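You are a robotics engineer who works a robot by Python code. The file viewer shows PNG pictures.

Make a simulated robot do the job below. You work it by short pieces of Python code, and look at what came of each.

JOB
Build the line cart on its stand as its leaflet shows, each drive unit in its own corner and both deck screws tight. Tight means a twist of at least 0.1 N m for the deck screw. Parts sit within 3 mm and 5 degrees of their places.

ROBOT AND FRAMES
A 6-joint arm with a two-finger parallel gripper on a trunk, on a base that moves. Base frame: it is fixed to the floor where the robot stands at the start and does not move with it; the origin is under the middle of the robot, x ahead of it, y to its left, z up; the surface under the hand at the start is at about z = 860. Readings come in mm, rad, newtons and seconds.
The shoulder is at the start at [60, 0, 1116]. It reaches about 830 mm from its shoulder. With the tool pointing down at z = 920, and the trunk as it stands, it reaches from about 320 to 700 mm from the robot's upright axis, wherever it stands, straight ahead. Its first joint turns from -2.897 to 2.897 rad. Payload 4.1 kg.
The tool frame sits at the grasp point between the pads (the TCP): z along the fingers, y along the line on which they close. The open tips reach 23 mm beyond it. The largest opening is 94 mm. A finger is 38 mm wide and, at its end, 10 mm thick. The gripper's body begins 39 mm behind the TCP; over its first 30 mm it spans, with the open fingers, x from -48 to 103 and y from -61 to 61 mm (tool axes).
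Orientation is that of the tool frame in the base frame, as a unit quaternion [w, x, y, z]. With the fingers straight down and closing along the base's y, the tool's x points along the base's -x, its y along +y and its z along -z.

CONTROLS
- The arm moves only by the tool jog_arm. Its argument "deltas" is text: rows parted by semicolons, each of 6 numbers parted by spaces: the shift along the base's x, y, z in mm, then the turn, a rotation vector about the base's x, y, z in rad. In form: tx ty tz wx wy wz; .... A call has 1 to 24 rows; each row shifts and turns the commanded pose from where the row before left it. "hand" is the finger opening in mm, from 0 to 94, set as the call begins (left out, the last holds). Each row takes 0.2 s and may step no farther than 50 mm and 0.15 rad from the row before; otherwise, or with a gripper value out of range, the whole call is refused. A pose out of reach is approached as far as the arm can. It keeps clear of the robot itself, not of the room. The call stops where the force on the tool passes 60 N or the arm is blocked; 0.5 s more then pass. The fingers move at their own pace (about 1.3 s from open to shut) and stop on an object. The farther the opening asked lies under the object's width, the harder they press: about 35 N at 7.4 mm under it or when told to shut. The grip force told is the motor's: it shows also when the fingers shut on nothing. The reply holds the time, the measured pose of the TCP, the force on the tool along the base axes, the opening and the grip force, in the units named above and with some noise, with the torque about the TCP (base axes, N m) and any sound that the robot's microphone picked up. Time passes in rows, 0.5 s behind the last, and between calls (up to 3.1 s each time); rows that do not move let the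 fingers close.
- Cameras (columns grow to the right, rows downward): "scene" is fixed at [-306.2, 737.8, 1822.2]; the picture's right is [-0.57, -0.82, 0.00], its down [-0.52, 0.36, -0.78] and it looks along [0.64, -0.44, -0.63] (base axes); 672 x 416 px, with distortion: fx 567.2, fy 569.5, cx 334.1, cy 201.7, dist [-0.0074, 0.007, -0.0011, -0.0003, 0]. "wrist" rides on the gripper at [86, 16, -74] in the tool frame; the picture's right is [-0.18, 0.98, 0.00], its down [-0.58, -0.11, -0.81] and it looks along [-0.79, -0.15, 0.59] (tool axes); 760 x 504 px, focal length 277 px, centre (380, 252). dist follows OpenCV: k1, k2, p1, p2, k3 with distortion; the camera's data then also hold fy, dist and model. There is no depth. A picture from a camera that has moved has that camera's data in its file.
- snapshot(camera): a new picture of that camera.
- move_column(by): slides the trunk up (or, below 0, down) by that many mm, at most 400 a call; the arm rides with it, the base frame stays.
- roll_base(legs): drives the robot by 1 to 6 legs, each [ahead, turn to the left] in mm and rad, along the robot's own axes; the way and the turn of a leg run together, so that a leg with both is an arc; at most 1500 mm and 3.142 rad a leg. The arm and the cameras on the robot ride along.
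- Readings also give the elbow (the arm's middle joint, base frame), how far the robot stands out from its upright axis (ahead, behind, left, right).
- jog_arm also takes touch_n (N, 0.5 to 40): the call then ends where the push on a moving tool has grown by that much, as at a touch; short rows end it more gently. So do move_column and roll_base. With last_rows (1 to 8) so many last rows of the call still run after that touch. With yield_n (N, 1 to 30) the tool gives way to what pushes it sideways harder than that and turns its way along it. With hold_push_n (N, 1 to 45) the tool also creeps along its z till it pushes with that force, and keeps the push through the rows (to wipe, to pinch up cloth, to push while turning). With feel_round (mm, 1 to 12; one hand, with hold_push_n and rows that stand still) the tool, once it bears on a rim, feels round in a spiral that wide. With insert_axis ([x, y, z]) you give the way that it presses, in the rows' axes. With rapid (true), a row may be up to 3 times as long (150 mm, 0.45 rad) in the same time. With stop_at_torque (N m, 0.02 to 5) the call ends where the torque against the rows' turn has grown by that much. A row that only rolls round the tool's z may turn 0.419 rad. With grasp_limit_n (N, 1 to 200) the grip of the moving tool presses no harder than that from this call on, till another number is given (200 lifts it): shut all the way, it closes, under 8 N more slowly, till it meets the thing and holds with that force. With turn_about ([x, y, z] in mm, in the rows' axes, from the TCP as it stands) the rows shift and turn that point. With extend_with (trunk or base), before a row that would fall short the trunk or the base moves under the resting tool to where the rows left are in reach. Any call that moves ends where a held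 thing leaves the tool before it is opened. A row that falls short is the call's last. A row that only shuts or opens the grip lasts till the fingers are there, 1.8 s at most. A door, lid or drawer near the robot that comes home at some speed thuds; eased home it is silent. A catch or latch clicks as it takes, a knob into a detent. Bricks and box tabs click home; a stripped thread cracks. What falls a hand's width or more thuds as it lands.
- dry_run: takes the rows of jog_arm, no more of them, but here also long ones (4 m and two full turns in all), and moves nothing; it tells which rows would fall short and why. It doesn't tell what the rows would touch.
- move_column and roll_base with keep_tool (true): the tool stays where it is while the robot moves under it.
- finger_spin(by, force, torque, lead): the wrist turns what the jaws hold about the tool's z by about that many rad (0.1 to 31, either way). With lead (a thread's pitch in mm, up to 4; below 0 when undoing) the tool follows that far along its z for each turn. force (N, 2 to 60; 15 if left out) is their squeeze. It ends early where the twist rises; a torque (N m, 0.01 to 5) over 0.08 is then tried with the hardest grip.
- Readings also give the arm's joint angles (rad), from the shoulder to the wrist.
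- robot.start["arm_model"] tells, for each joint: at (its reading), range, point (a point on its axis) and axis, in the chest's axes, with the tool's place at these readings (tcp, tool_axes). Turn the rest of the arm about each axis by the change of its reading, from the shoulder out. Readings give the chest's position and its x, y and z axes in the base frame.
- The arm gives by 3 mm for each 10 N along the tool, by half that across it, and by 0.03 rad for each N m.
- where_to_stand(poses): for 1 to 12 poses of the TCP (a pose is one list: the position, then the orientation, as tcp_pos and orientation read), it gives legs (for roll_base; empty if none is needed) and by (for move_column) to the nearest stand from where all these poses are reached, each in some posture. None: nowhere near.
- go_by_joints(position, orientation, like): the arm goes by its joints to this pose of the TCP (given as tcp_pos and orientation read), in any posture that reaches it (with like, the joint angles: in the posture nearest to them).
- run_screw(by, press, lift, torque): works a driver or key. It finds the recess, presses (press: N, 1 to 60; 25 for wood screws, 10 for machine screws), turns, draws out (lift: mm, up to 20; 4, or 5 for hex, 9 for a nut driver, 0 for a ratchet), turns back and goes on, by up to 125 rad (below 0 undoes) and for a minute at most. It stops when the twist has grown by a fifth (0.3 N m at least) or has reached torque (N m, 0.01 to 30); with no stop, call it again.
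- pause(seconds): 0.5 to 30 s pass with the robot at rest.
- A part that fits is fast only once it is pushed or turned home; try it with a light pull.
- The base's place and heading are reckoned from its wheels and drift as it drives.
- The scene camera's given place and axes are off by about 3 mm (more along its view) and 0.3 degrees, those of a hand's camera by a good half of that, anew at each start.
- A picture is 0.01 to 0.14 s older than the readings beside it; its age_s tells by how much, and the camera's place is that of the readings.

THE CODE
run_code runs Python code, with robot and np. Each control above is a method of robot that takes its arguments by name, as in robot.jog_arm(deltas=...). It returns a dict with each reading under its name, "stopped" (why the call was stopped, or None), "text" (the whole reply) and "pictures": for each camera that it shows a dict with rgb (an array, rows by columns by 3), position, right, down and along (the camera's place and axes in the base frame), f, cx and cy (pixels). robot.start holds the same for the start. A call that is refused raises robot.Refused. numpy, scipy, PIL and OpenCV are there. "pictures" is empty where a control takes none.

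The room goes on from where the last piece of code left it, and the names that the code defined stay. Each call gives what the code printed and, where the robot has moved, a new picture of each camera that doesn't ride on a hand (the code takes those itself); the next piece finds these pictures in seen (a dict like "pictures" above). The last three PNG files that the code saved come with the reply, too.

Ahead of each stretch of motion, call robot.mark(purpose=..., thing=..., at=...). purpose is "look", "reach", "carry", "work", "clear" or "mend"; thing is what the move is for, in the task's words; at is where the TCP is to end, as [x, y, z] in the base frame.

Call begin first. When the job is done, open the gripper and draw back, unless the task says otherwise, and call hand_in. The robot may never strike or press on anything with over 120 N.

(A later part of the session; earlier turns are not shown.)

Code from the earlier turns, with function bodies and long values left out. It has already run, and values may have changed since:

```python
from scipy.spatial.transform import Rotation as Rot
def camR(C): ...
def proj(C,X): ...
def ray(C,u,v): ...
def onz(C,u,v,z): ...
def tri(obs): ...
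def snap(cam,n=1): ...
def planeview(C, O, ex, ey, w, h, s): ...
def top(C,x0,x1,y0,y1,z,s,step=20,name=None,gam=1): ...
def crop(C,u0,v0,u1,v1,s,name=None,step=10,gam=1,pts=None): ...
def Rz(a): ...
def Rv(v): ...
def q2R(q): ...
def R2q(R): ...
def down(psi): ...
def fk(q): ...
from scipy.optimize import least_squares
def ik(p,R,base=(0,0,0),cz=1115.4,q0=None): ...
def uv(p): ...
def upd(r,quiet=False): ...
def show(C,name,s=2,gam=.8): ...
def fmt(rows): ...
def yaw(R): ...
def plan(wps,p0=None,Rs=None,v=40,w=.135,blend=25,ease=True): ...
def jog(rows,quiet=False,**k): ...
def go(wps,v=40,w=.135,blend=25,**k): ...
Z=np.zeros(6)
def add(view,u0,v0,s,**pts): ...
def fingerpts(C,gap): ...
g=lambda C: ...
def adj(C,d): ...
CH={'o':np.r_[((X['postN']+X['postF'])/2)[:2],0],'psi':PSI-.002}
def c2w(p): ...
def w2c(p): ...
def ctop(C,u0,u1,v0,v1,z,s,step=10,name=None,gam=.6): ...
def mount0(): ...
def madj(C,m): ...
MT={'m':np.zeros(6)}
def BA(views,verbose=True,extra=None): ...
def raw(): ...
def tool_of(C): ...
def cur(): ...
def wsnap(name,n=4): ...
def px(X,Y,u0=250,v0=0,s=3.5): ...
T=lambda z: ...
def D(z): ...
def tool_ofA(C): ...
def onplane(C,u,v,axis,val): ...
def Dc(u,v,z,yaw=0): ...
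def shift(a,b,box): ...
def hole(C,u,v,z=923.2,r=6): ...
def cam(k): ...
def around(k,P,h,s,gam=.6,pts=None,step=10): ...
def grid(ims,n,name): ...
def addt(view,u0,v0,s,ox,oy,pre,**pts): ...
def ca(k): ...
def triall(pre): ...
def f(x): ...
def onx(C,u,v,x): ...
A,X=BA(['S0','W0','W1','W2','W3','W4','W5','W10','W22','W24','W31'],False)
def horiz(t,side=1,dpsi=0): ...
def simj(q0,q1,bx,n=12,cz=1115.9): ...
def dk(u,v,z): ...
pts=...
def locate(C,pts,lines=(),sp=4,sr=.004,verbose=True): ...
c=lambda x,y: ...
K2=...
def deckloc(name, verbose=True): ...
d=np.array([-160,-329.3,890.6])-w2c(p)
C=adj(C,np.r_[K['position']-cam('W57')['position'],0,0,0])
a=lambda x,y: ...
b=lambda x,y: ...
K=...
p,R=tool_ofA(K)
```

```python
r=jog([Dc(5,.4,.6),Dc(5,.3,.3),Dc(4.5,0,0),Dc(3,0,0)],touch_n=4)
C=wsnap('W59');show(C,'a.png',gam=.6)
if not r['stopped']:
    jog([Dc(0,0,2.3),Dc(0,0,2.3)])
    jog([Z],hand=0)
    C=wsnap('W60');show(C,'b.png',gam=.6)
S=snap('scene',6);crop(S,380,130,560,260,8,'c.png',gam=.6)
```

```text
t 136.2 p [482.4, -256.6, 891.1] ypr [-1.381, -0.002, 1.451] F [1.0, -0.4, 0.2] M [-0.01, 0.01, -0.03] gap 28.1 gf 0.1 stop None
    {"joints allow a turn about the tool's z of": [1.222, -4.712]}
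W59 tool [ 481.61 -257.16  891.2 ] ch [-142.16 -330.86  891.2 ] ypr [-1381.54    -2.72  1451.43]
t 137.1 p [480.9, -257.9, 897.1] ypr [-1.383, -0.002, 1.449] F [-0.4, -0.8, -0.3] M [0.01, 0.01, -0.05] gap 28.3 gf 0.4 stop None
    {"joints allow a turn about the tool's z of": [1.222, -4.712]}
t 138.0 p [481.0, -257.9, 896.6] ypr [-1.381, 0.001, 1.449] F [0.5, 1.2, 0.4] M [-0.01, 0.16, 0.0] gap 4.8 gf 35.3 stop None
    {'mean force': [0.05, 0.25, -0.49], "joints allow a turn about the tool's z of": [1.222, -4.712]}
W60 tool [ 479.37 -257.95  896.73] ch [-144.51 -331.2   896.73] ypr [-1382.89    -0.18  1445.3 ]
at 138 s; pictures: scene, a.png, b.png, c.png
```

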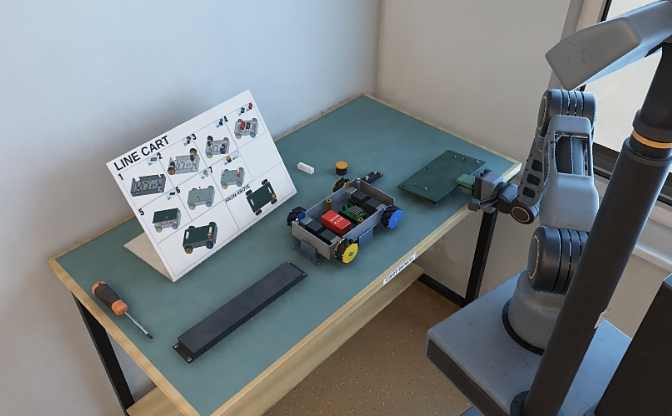

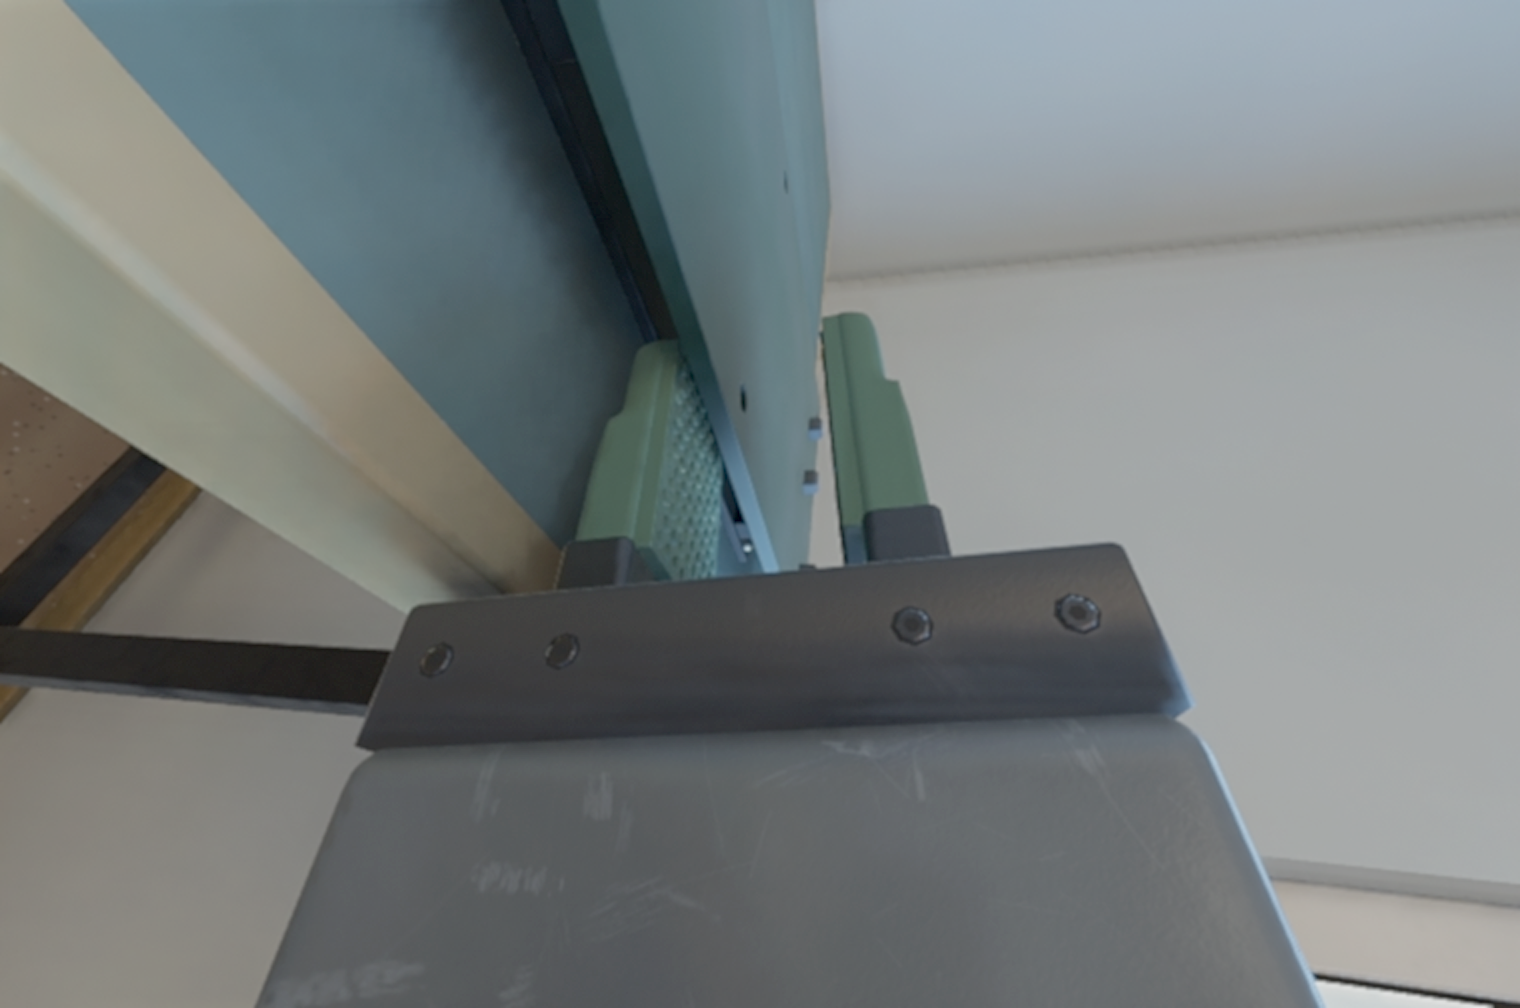

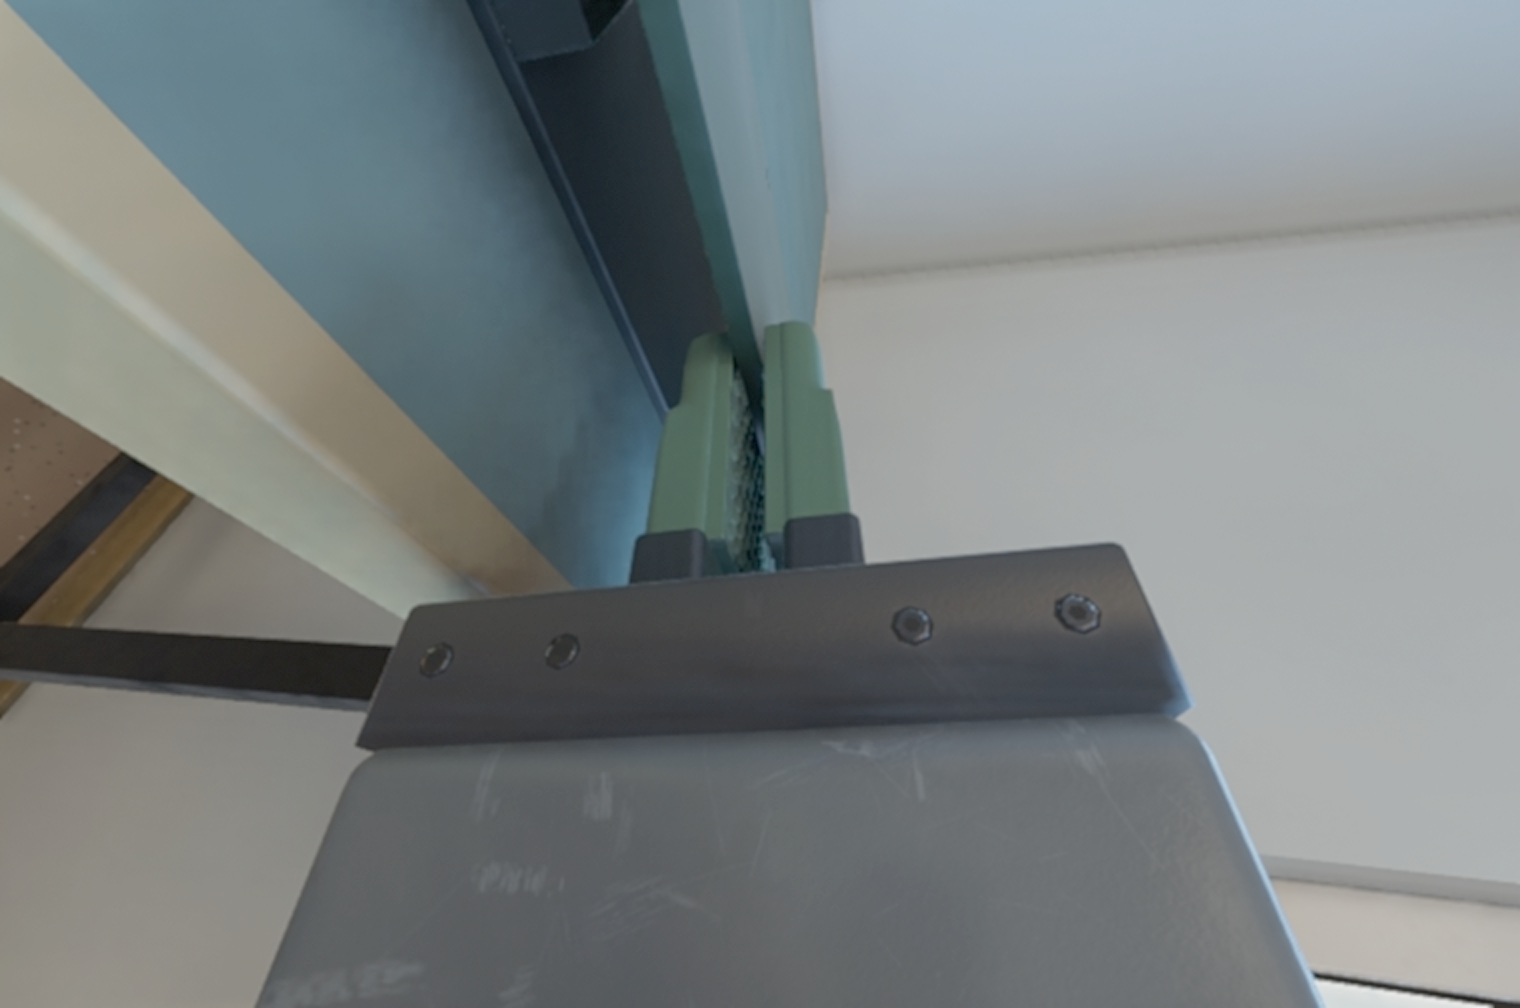

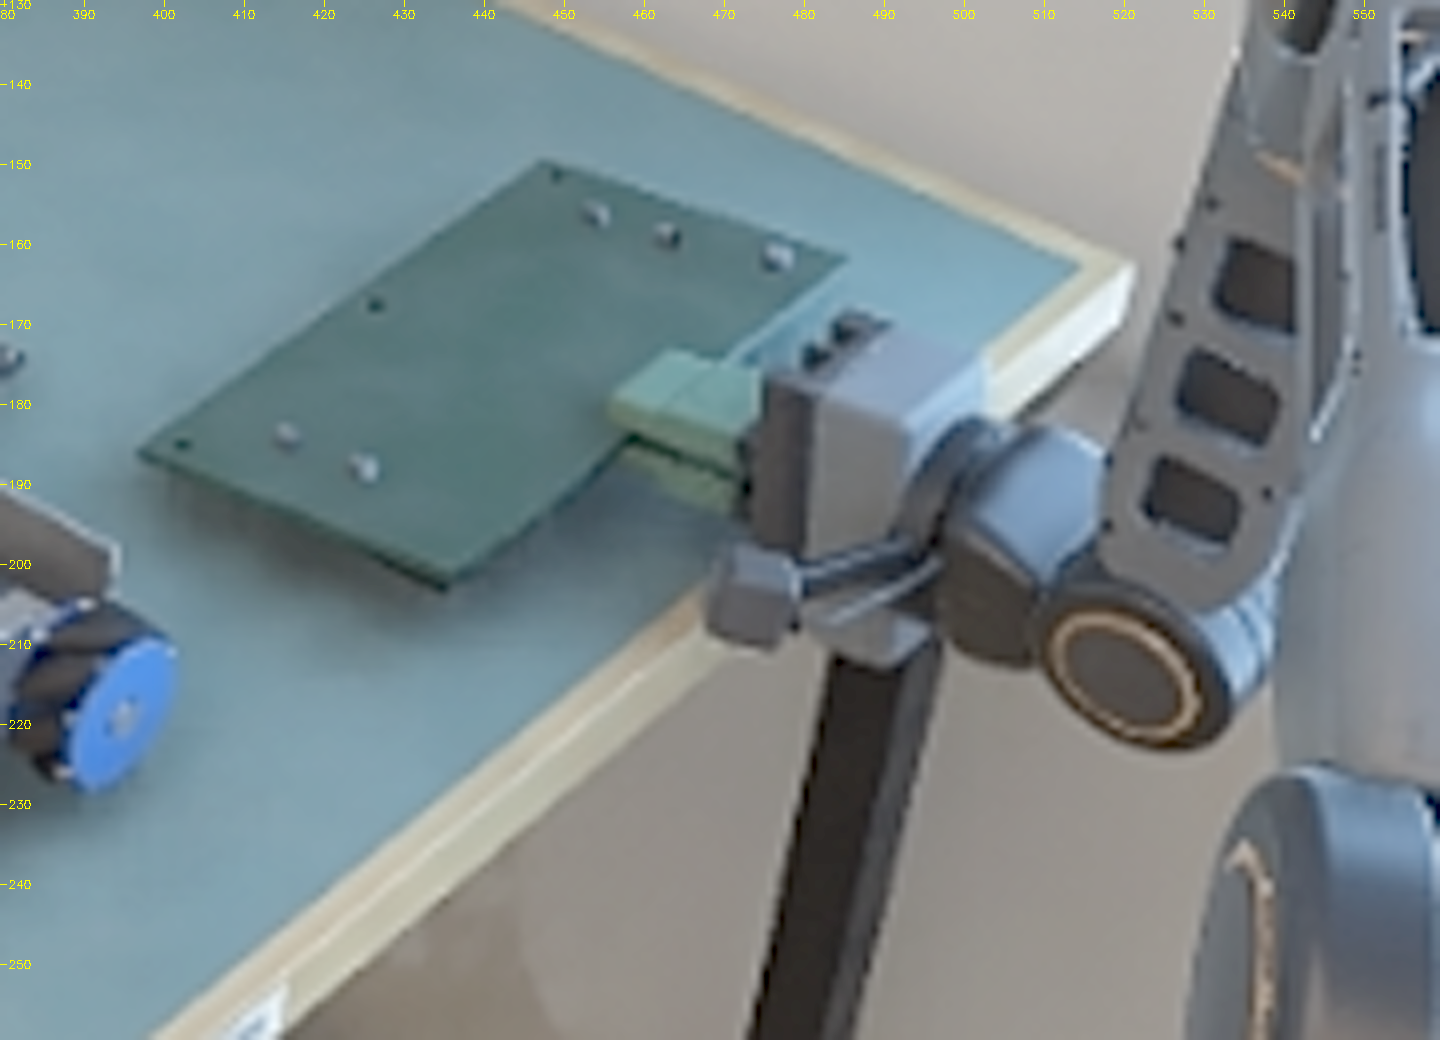

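```python
S60=S
robot.mark(purpose='carry',thing='deck',at=c2w([-78,0,944]).round(1).tolist())
jog([Dc(0,0,4),Dc(0,0,8),Dc(0,0,12),Dc(1,2,14),Dc(2,6,14),Dc(2,8,10),Z,Z])
C=wsnap('W61');show(C,'b.png',gam=.6)
```

```text
t 139.7 p [483.8, -240.2, 957.1] ypr [-1.375, -0.002, 1.453] F [-0.1, -0.3, -1.6] M [-0.02, 0.12, 0.01] gap 4.8 gf 35.1 stop None
    {'mean force': [0.24, 0.24, -1.58], "joints allow a turn about the tool's z of": [1.047, -4.712]}
W61 tool [ 482.25 -240.78  956.27] ch [-138.41 -314.9   956.27] ypr [-1374.37    -0.63  1450.75]
at 140 s; pictures: scene, b.png
```

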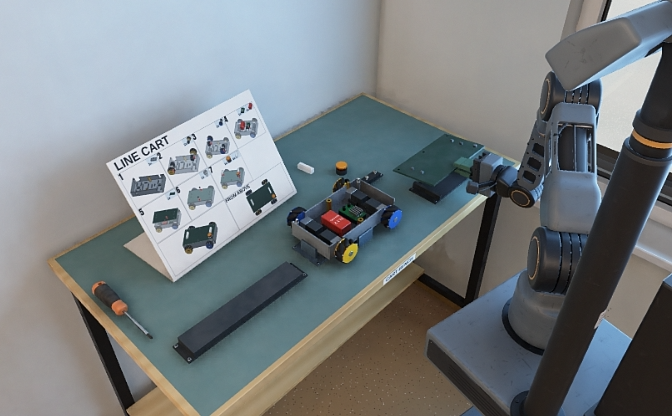

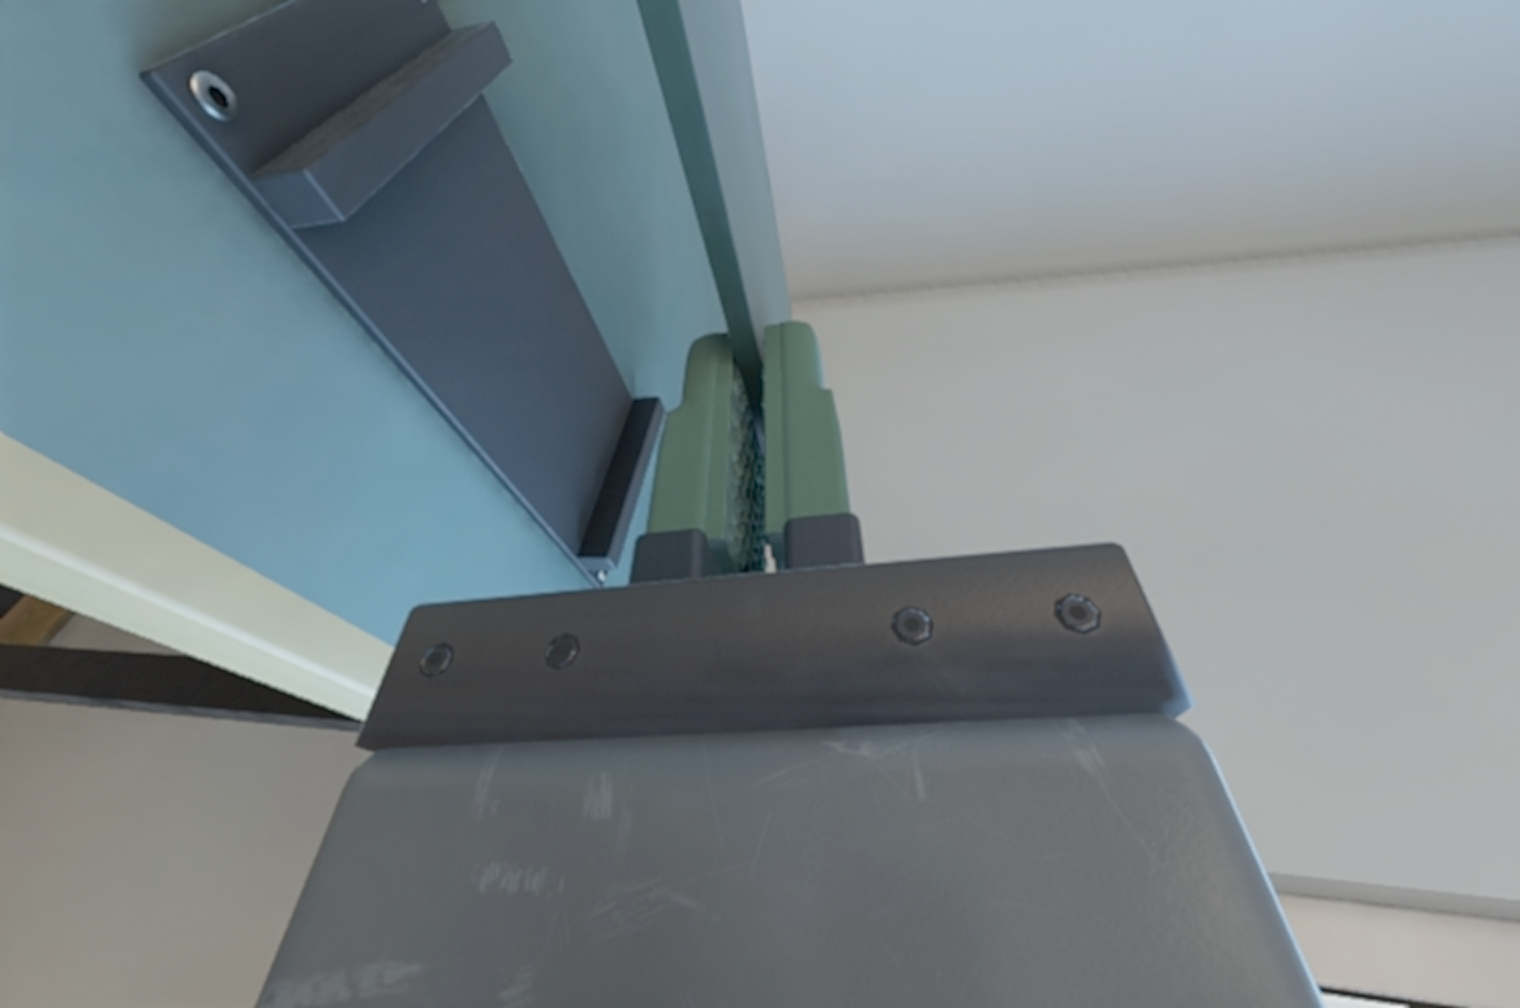

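```python
import inspect
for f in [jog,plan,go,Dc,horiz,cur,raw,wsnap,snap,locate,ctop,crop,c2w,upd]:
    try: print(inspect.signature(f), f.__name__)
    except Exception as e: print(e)
print(cur())
S=snap('scene',6)
show(S,'a.png')
C=wsnap('W62')
show(C,'b.png')
```

```text
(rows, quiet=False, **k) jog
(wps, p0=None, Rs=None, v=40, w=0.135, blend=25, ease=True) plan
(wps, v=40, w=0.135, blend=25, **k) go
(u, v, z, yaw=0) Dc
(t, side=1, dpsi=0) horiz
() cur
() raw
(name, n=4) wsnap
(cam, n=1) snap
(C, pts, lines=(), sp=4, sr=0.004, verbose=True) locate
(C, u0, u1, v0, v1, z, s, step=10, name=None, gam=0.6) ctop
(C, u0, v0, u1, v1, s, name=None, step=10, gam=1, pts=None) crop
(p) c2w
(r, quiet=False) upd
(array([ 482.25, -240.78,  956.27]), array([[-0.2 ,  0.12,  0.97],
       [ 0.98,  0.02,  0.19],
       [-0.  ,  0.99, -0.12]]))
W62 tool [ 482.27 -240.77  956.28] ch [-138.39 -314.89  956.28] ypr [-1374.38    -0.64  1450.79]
at 140 s; pictures: a.png, b.png
```

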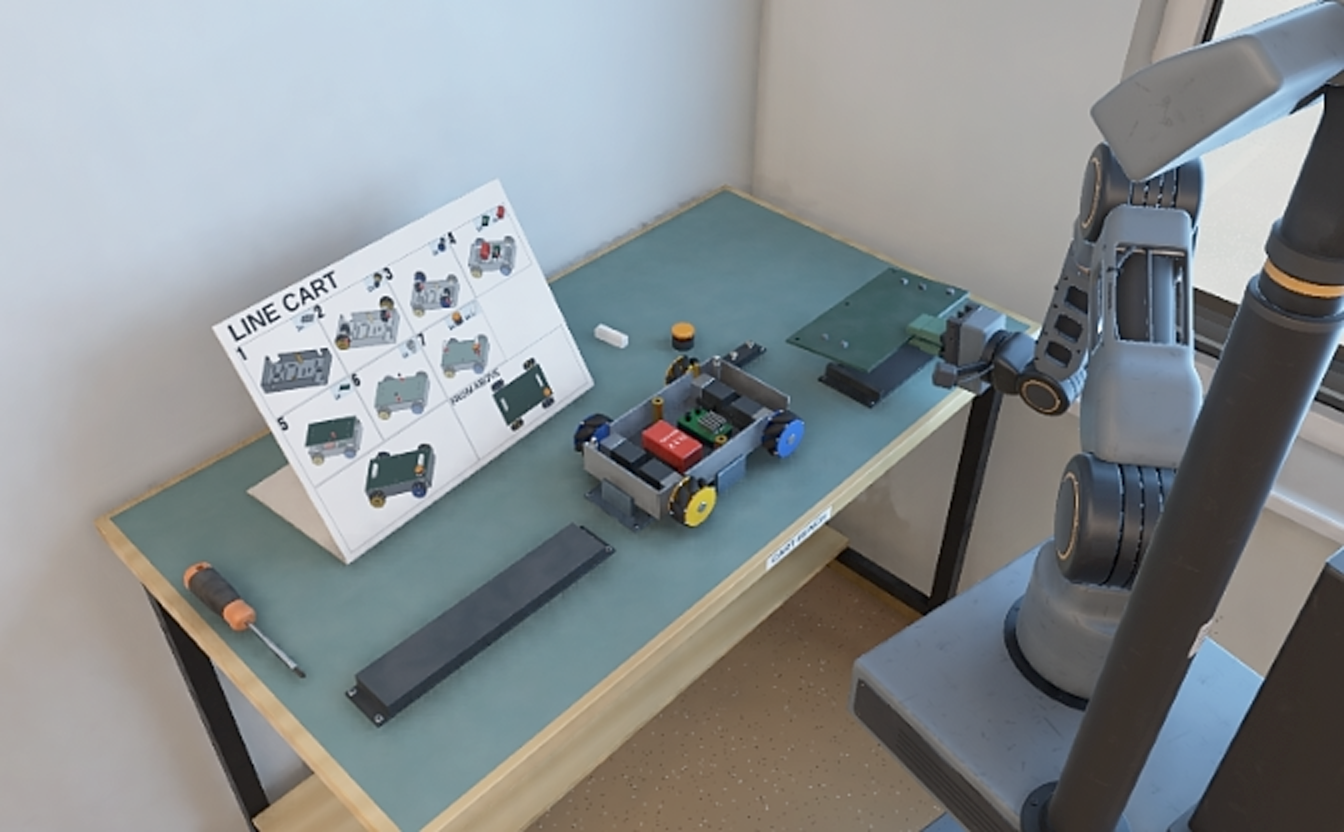

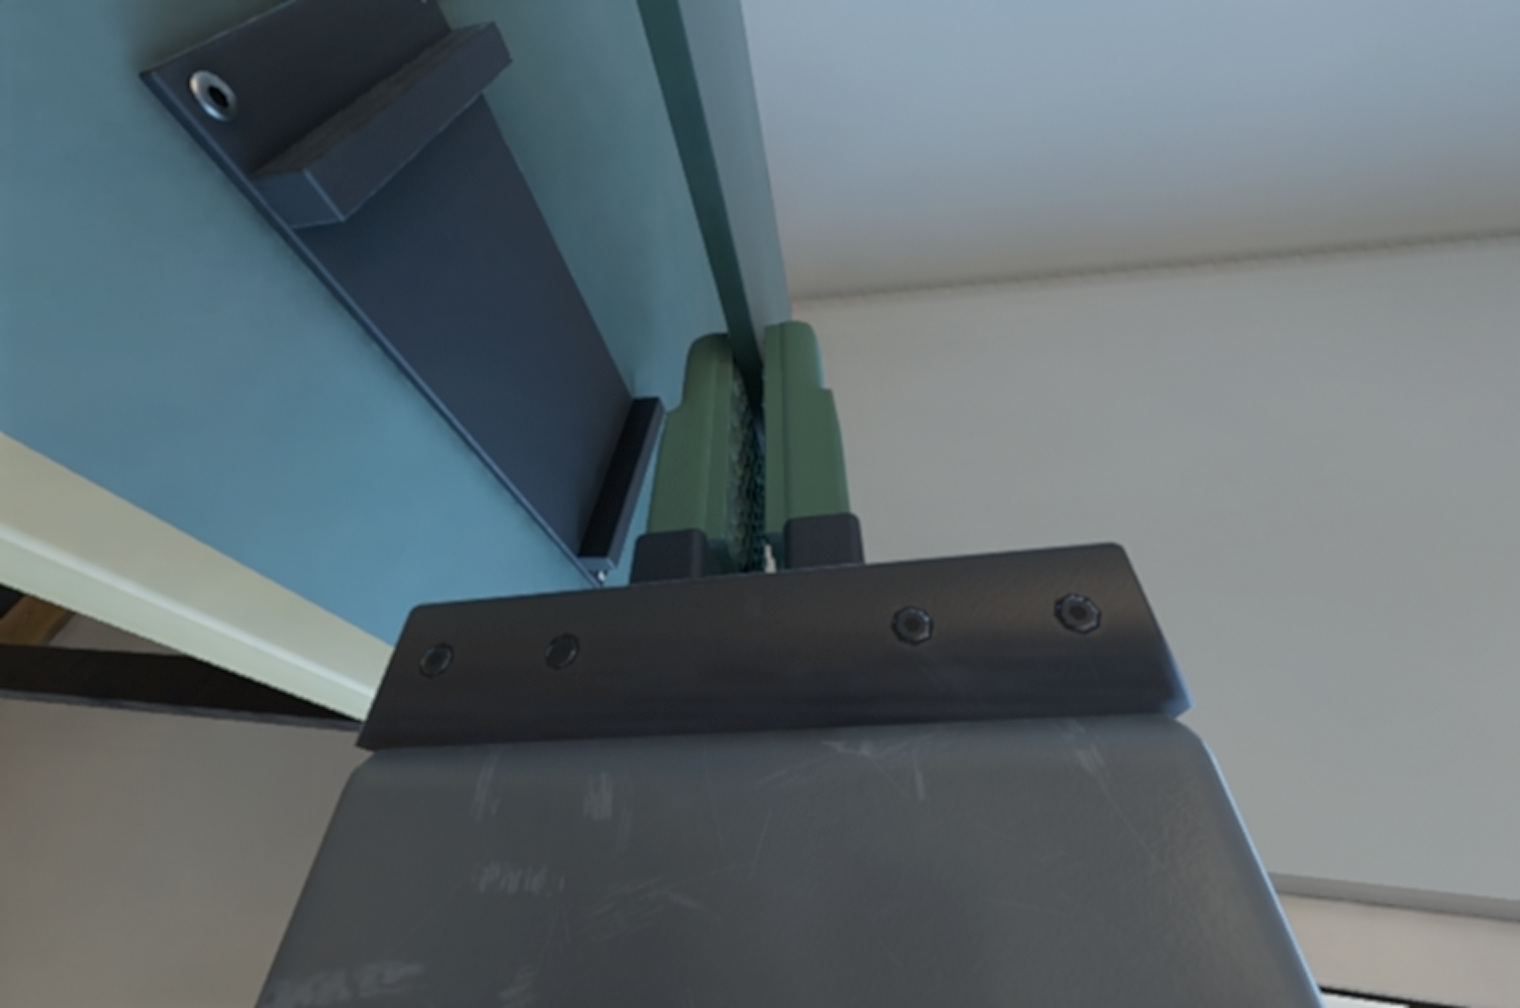

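```python
Rh=horiz(.12)
print(Rh, cur()[1])
wps=[(c2w([-125,-270,978]),Rh),(c2w([-80,-20,978]),Rh),(c2w([-77,1,960]),Rh)]
rows=plan(wps,v=25)
print(type(rows),len(rows))
try:
    txt=rows if isinstance(rows,str) else '; '.join(' '.join('%.4f'%x for x in r) for r in rows)
    print(robot.dry_run(deltas=txt)['text'])
except Exception as e: print(e)
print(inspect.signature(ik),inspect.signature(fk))
```

```text
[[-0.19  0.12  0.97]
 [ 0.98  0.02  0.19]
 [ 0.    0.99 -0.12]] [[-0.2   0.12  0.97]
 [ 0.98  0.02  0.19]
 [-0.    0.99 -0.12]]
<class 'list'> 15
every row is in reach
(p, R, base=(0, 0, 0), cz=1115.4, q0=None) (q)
at 140 s; pictures: scene
```

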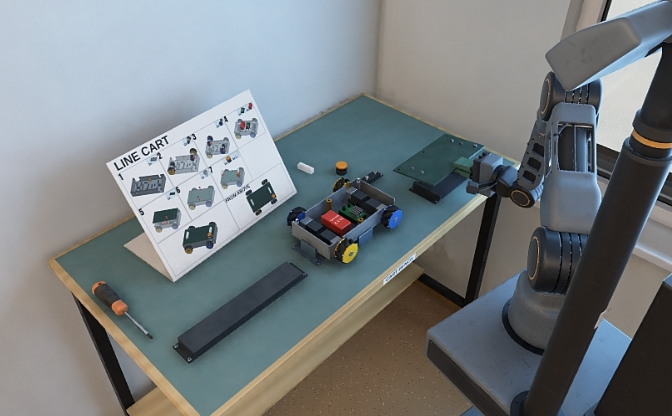

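```python
robot.mark(purpose='carry',thing='deck',at=[float(x) for x in c2w([-77,1,944])])
r=jog(rows)
S62=snap('scene',12)
show(S62,'a.png')
C=wsnap('W63')
show(C,'b.png')
```

```text
t 143.3 p [484.4, 81.7, 961.3] ypr [-1.385, 0.0, 1.449] F [0.1, -0.2, -2.6] M [-0.02, 0.12, -0.01] gap 4.8 gf 35.2 stop None
    {"joints allow a turn about the tool's z of": [1.396, -4.538]}
W63 tool [482.69  79.79 960.77] ch [-76.8   -0.3  960.77] ypr [-1384.85    -2.44  1448.29]
at 143 s; pictures: scene, a.png, b.png
```

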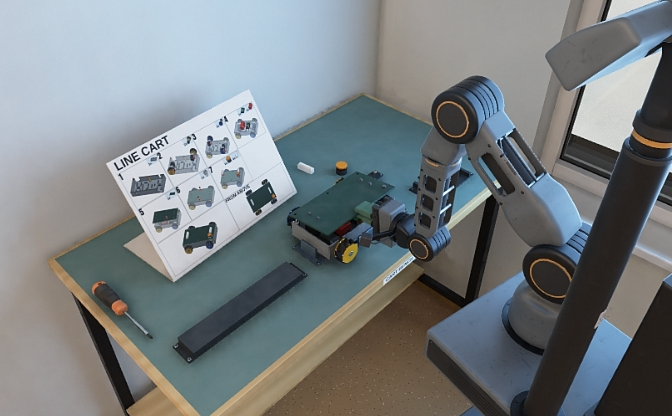

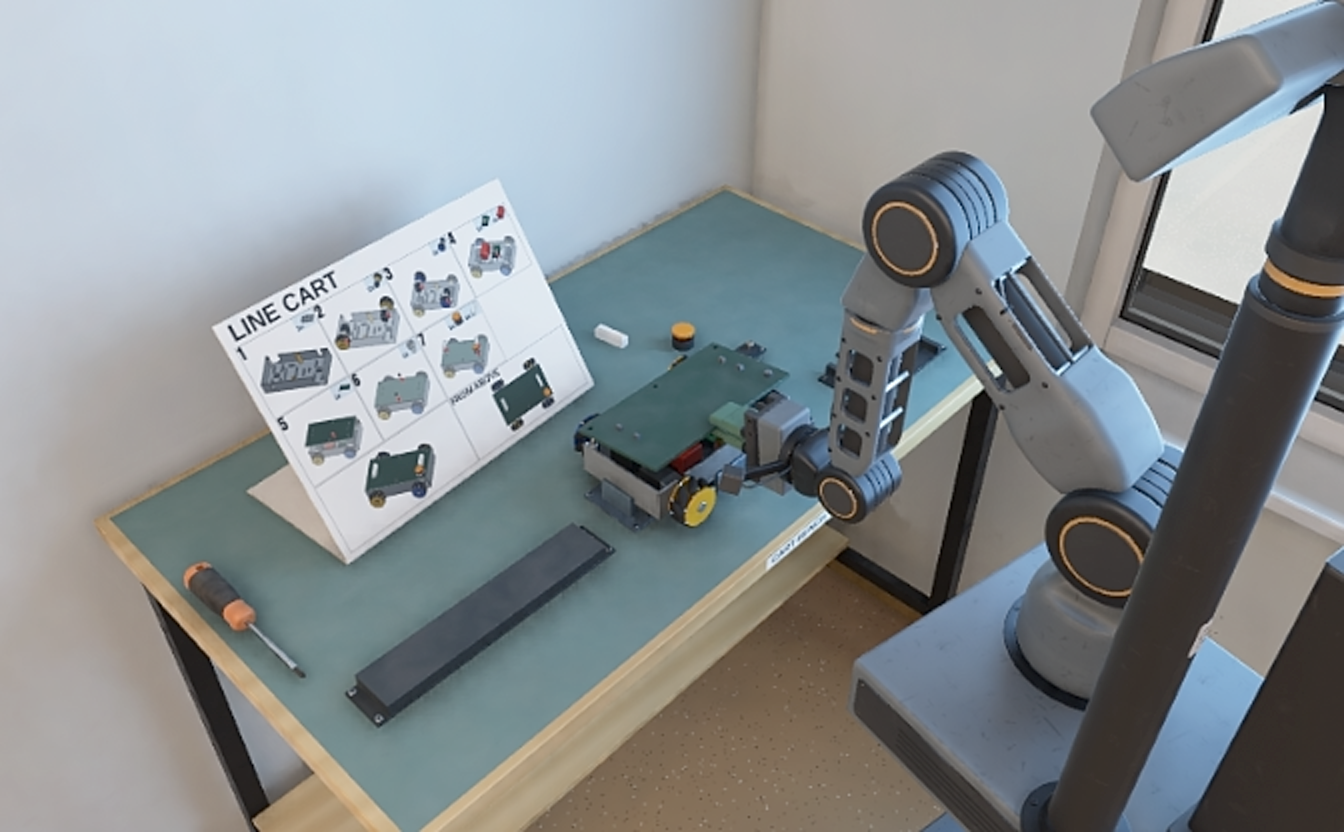

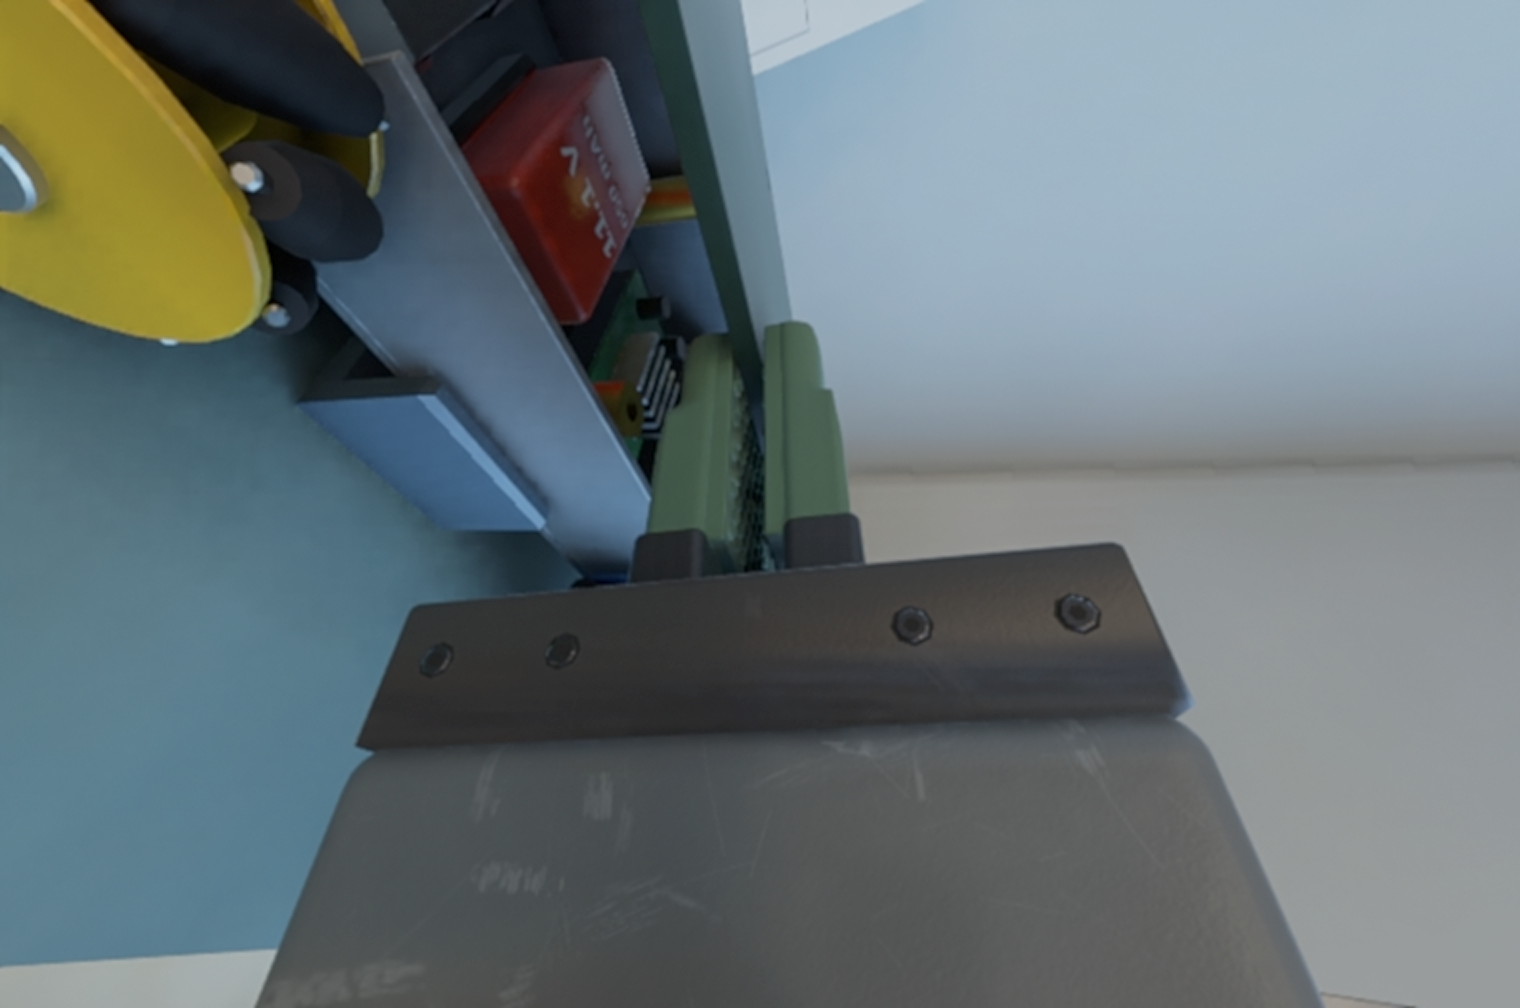

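```python
print(A['S0'].keys(), S62.keys())
def SC(S):
    C=dict(A['S0']); C['rgb']=S['rgb']; return C
S62=snap('scene',24)
Cs=SC(S62)
p,R=cur()
def deckpt(u,v,h,p=None,R=None,off=(0,0)):
    # deck-local (u,v), h above mid-plane
    if p is None: p,R=cur()
    return p+R[:,2]*(u+65+13+off[0])+R[:,0]*(v+off[1])+R[:,1]*h
pts=[deckpt(*x) for x in [(-65,120,2.5),(65,120,2.5),(65,-120,2.5),(-65,-120,2.5),(53,111,2.5),(53,-111,2.5),(53.3,0,2.5),(-53.3,0,2.5),(-7.5,91,8),(22.5,91,8),(-7.5,-91.5,8),(22.5,-91.5,8),(-46,-100.3,8)]]
uv=[proj(Cs,x) for x in pts]
print(np.round(uv,1))
crop(Cs,280,160,405,265,12,'a.png',gam=.7)
crop(SC(S),280,160,405,265,12,'b.png',gam=.7)
```

```text
dict_keys(['position', 'right', 'down', 'along', 'f', 'cx', 'cy', 'fy', 'dist', 'model', 'age_s', 'rgb']) dict_keys(['position', 'right', 'down', 'along', 'f', 'cx', 'cy', 'fy', 'dist', 'model', 'age_s', 'rgb'])
[[[328.4 233.6]]

 [[289.8 213.3]]

 [[357.3 169.9]]

 [[396.1 185.8]]

 [[296.  213.3]]

 [[358.4 172.8]]

 [[328.5 192.1]]

 [[360.3 206.8]]

 [[319.4 216.4]]

 [[310.5 211.9]]

 [[370.9 181.7]]

 [[362.  177.9]]

 [[385.  185. ]]]
at 143 s; pictures: a.png, b.png
```

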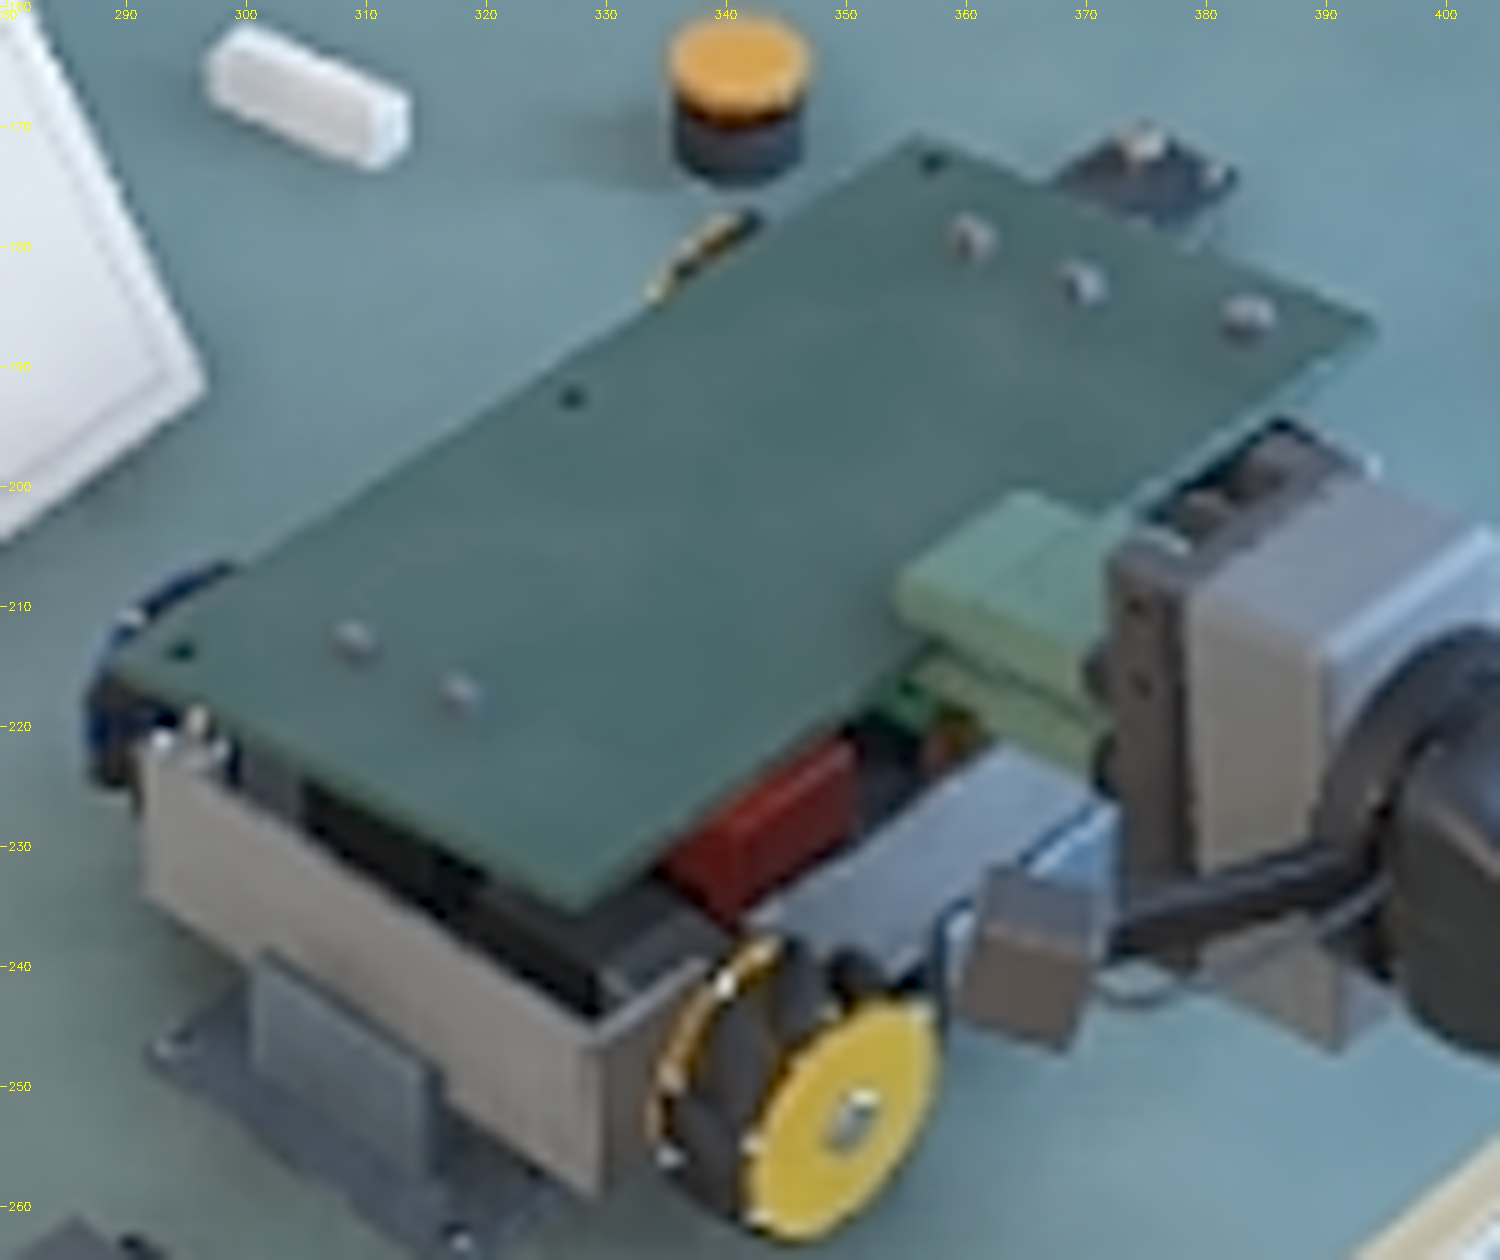

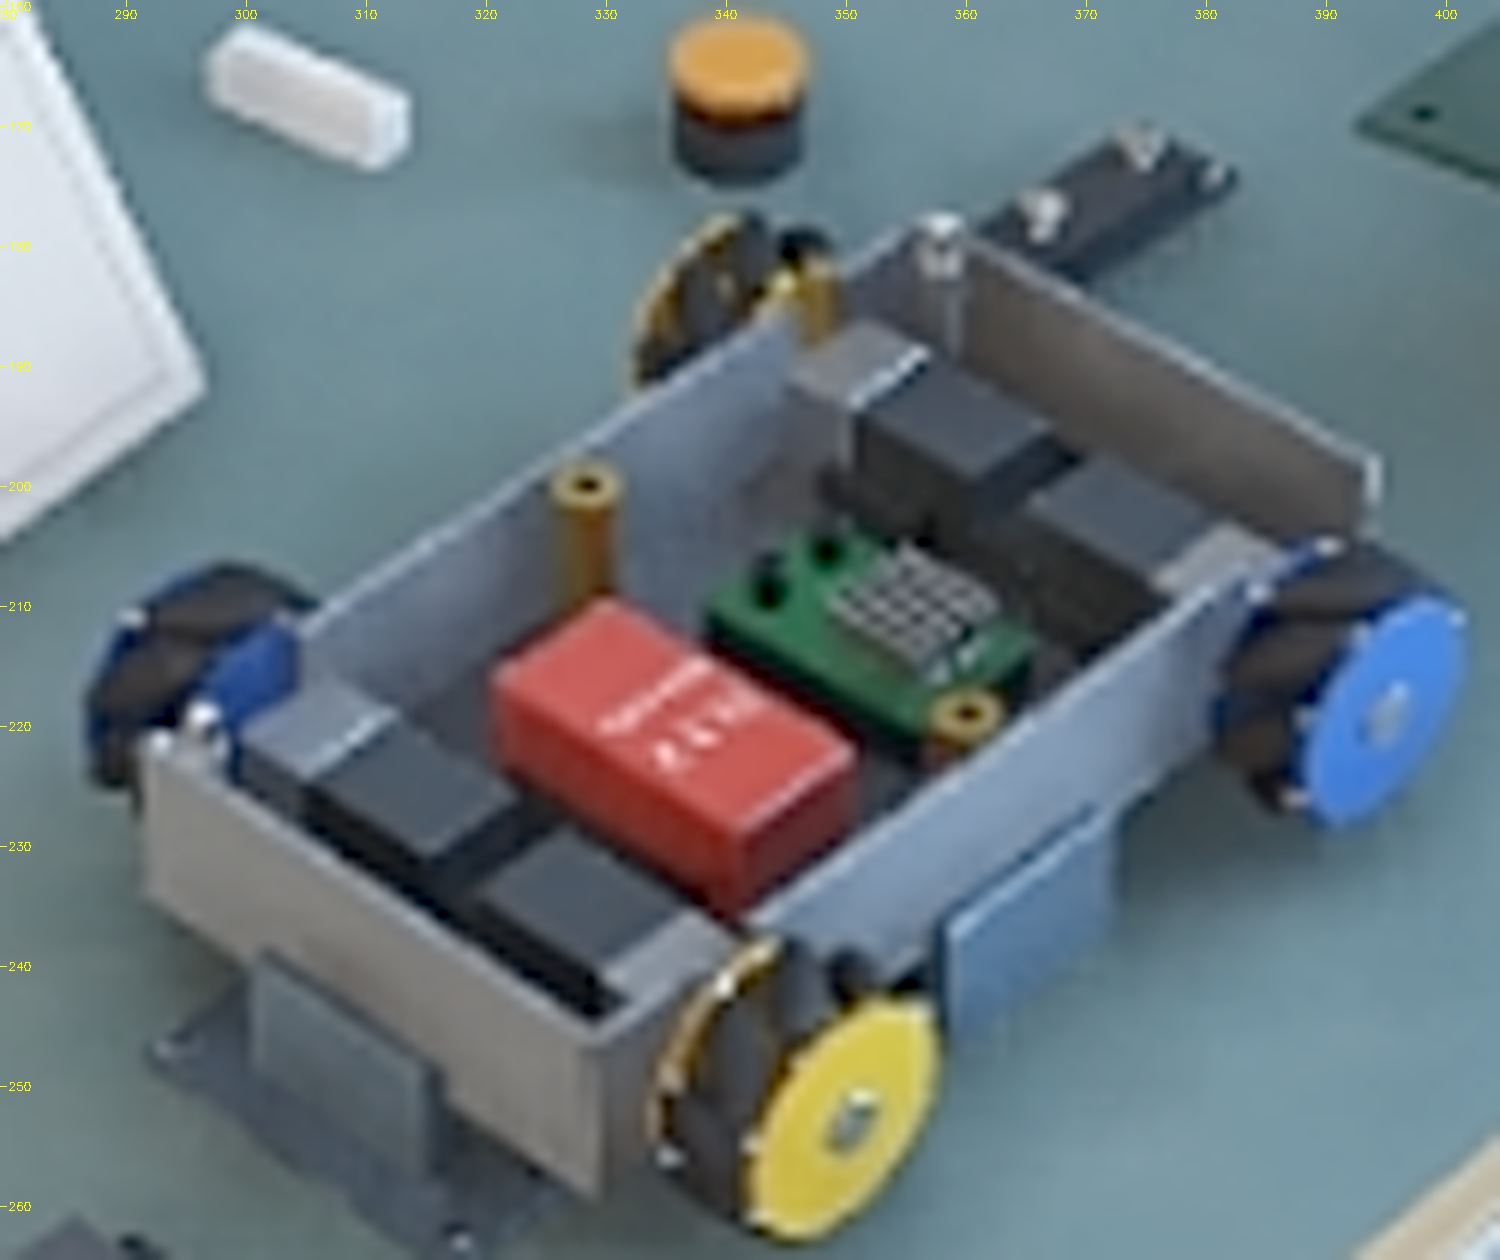

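```python
def darkc(C,u,v,rad=2.6):
    g=C['rgb'].astype(float).mean(2)
    for it in range(5):
        ys,xs=np.mgrid[int(v)-6:int(v)+7,int(u)-6:int(u)+7]
        d=np.hypot(xs-u,ys-v)
        sub=g[ys,xs]
        bg=np.median(sub[(d>1.6)&(d<rad)])
        w=np.clip(bg-sub,0,None)*(d<1.9)
        u,v=(w*xs).sum()/w.sum(),(w*ys).sum()/w.sum()
    return u,v
C0=SC(S)
for nm,X,Y,loc in [('FL',181,651,(53,111,1.8)),('FM',572,398,(53.3,0,1.8)),('FR',932,162,(53,-111,1.8))]:
    u,v=px(X,Y,280,160,12); u2,v2=darkc(Cs,u,v)
    P=deckpt(*loc)
    print(nm,np.round([u,v,u2,v2],2),'pred',w2c(P),'seen',w2c(onz(Cs,u2,v2,P[2])))
for nm,X,Y in [('postF',588,485),('postN',968,712)]:
    u,v=px(X,Y,280,160,12); u2,v2=darkc(C0,u,v,2.3)
    print(nm,np.round([u,v,u2,v2],2),w2c(onz(C0,u2,v2,923.2)))
for nm,X,Y in [('pinL',204,714),('pinR',942,225)]:
    u,v=px(X,Y,280,160,12)
    print(nm,w2c(onz(C0,u,v,930)))
C=cam('W63')
for nm,P in [('postN',(-53.3,0,923.3)),('wallLend_out',(-65,75.4,923.3)),('wallLend_in',(-62,75.4,923.3)),('postF',(53.3,0,923.3))]:
    print(nm,proj(C,c2w(P)))
crop(C,270,150,390,270,10,'a.png',gam=.6)
crop(C,150,0,290,120,10,'b.png',gam=.6)
```

```text
FL [294.58 213.75 294.71 213.77] pred [ 54.1  109.87 946.28] seen [ 55.67 112.65 946.28]
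FM [327.17 192.67 327.19 192.68] pred [ 53.73  -1.13 946.51] seen [ 55.16   2.1  946.51]
FR [357.17 173.   357.25 173.19] pred [  52.76 -112.12  946.82] seen [  54.49 -109.36  946.82]
postF [328.5  199.92 328.38 199.65] [ 54.16  -0.69 923.2 ]
postN [360.17 218.83 360.08 218.18] [-51.04  -2.05 923.2 ]
pinL [ 53.02 110.36 930.  ]
pinR [  53.26 -111.42  930.  ]
postN [[313.88 197.34]]
wallLend_out [[192.36  13.72]]
wallLend_in [[198.11   9.9 ]]
postF [[351.94  91.62]]
at 143 s; pictures: a.png, b.png
```

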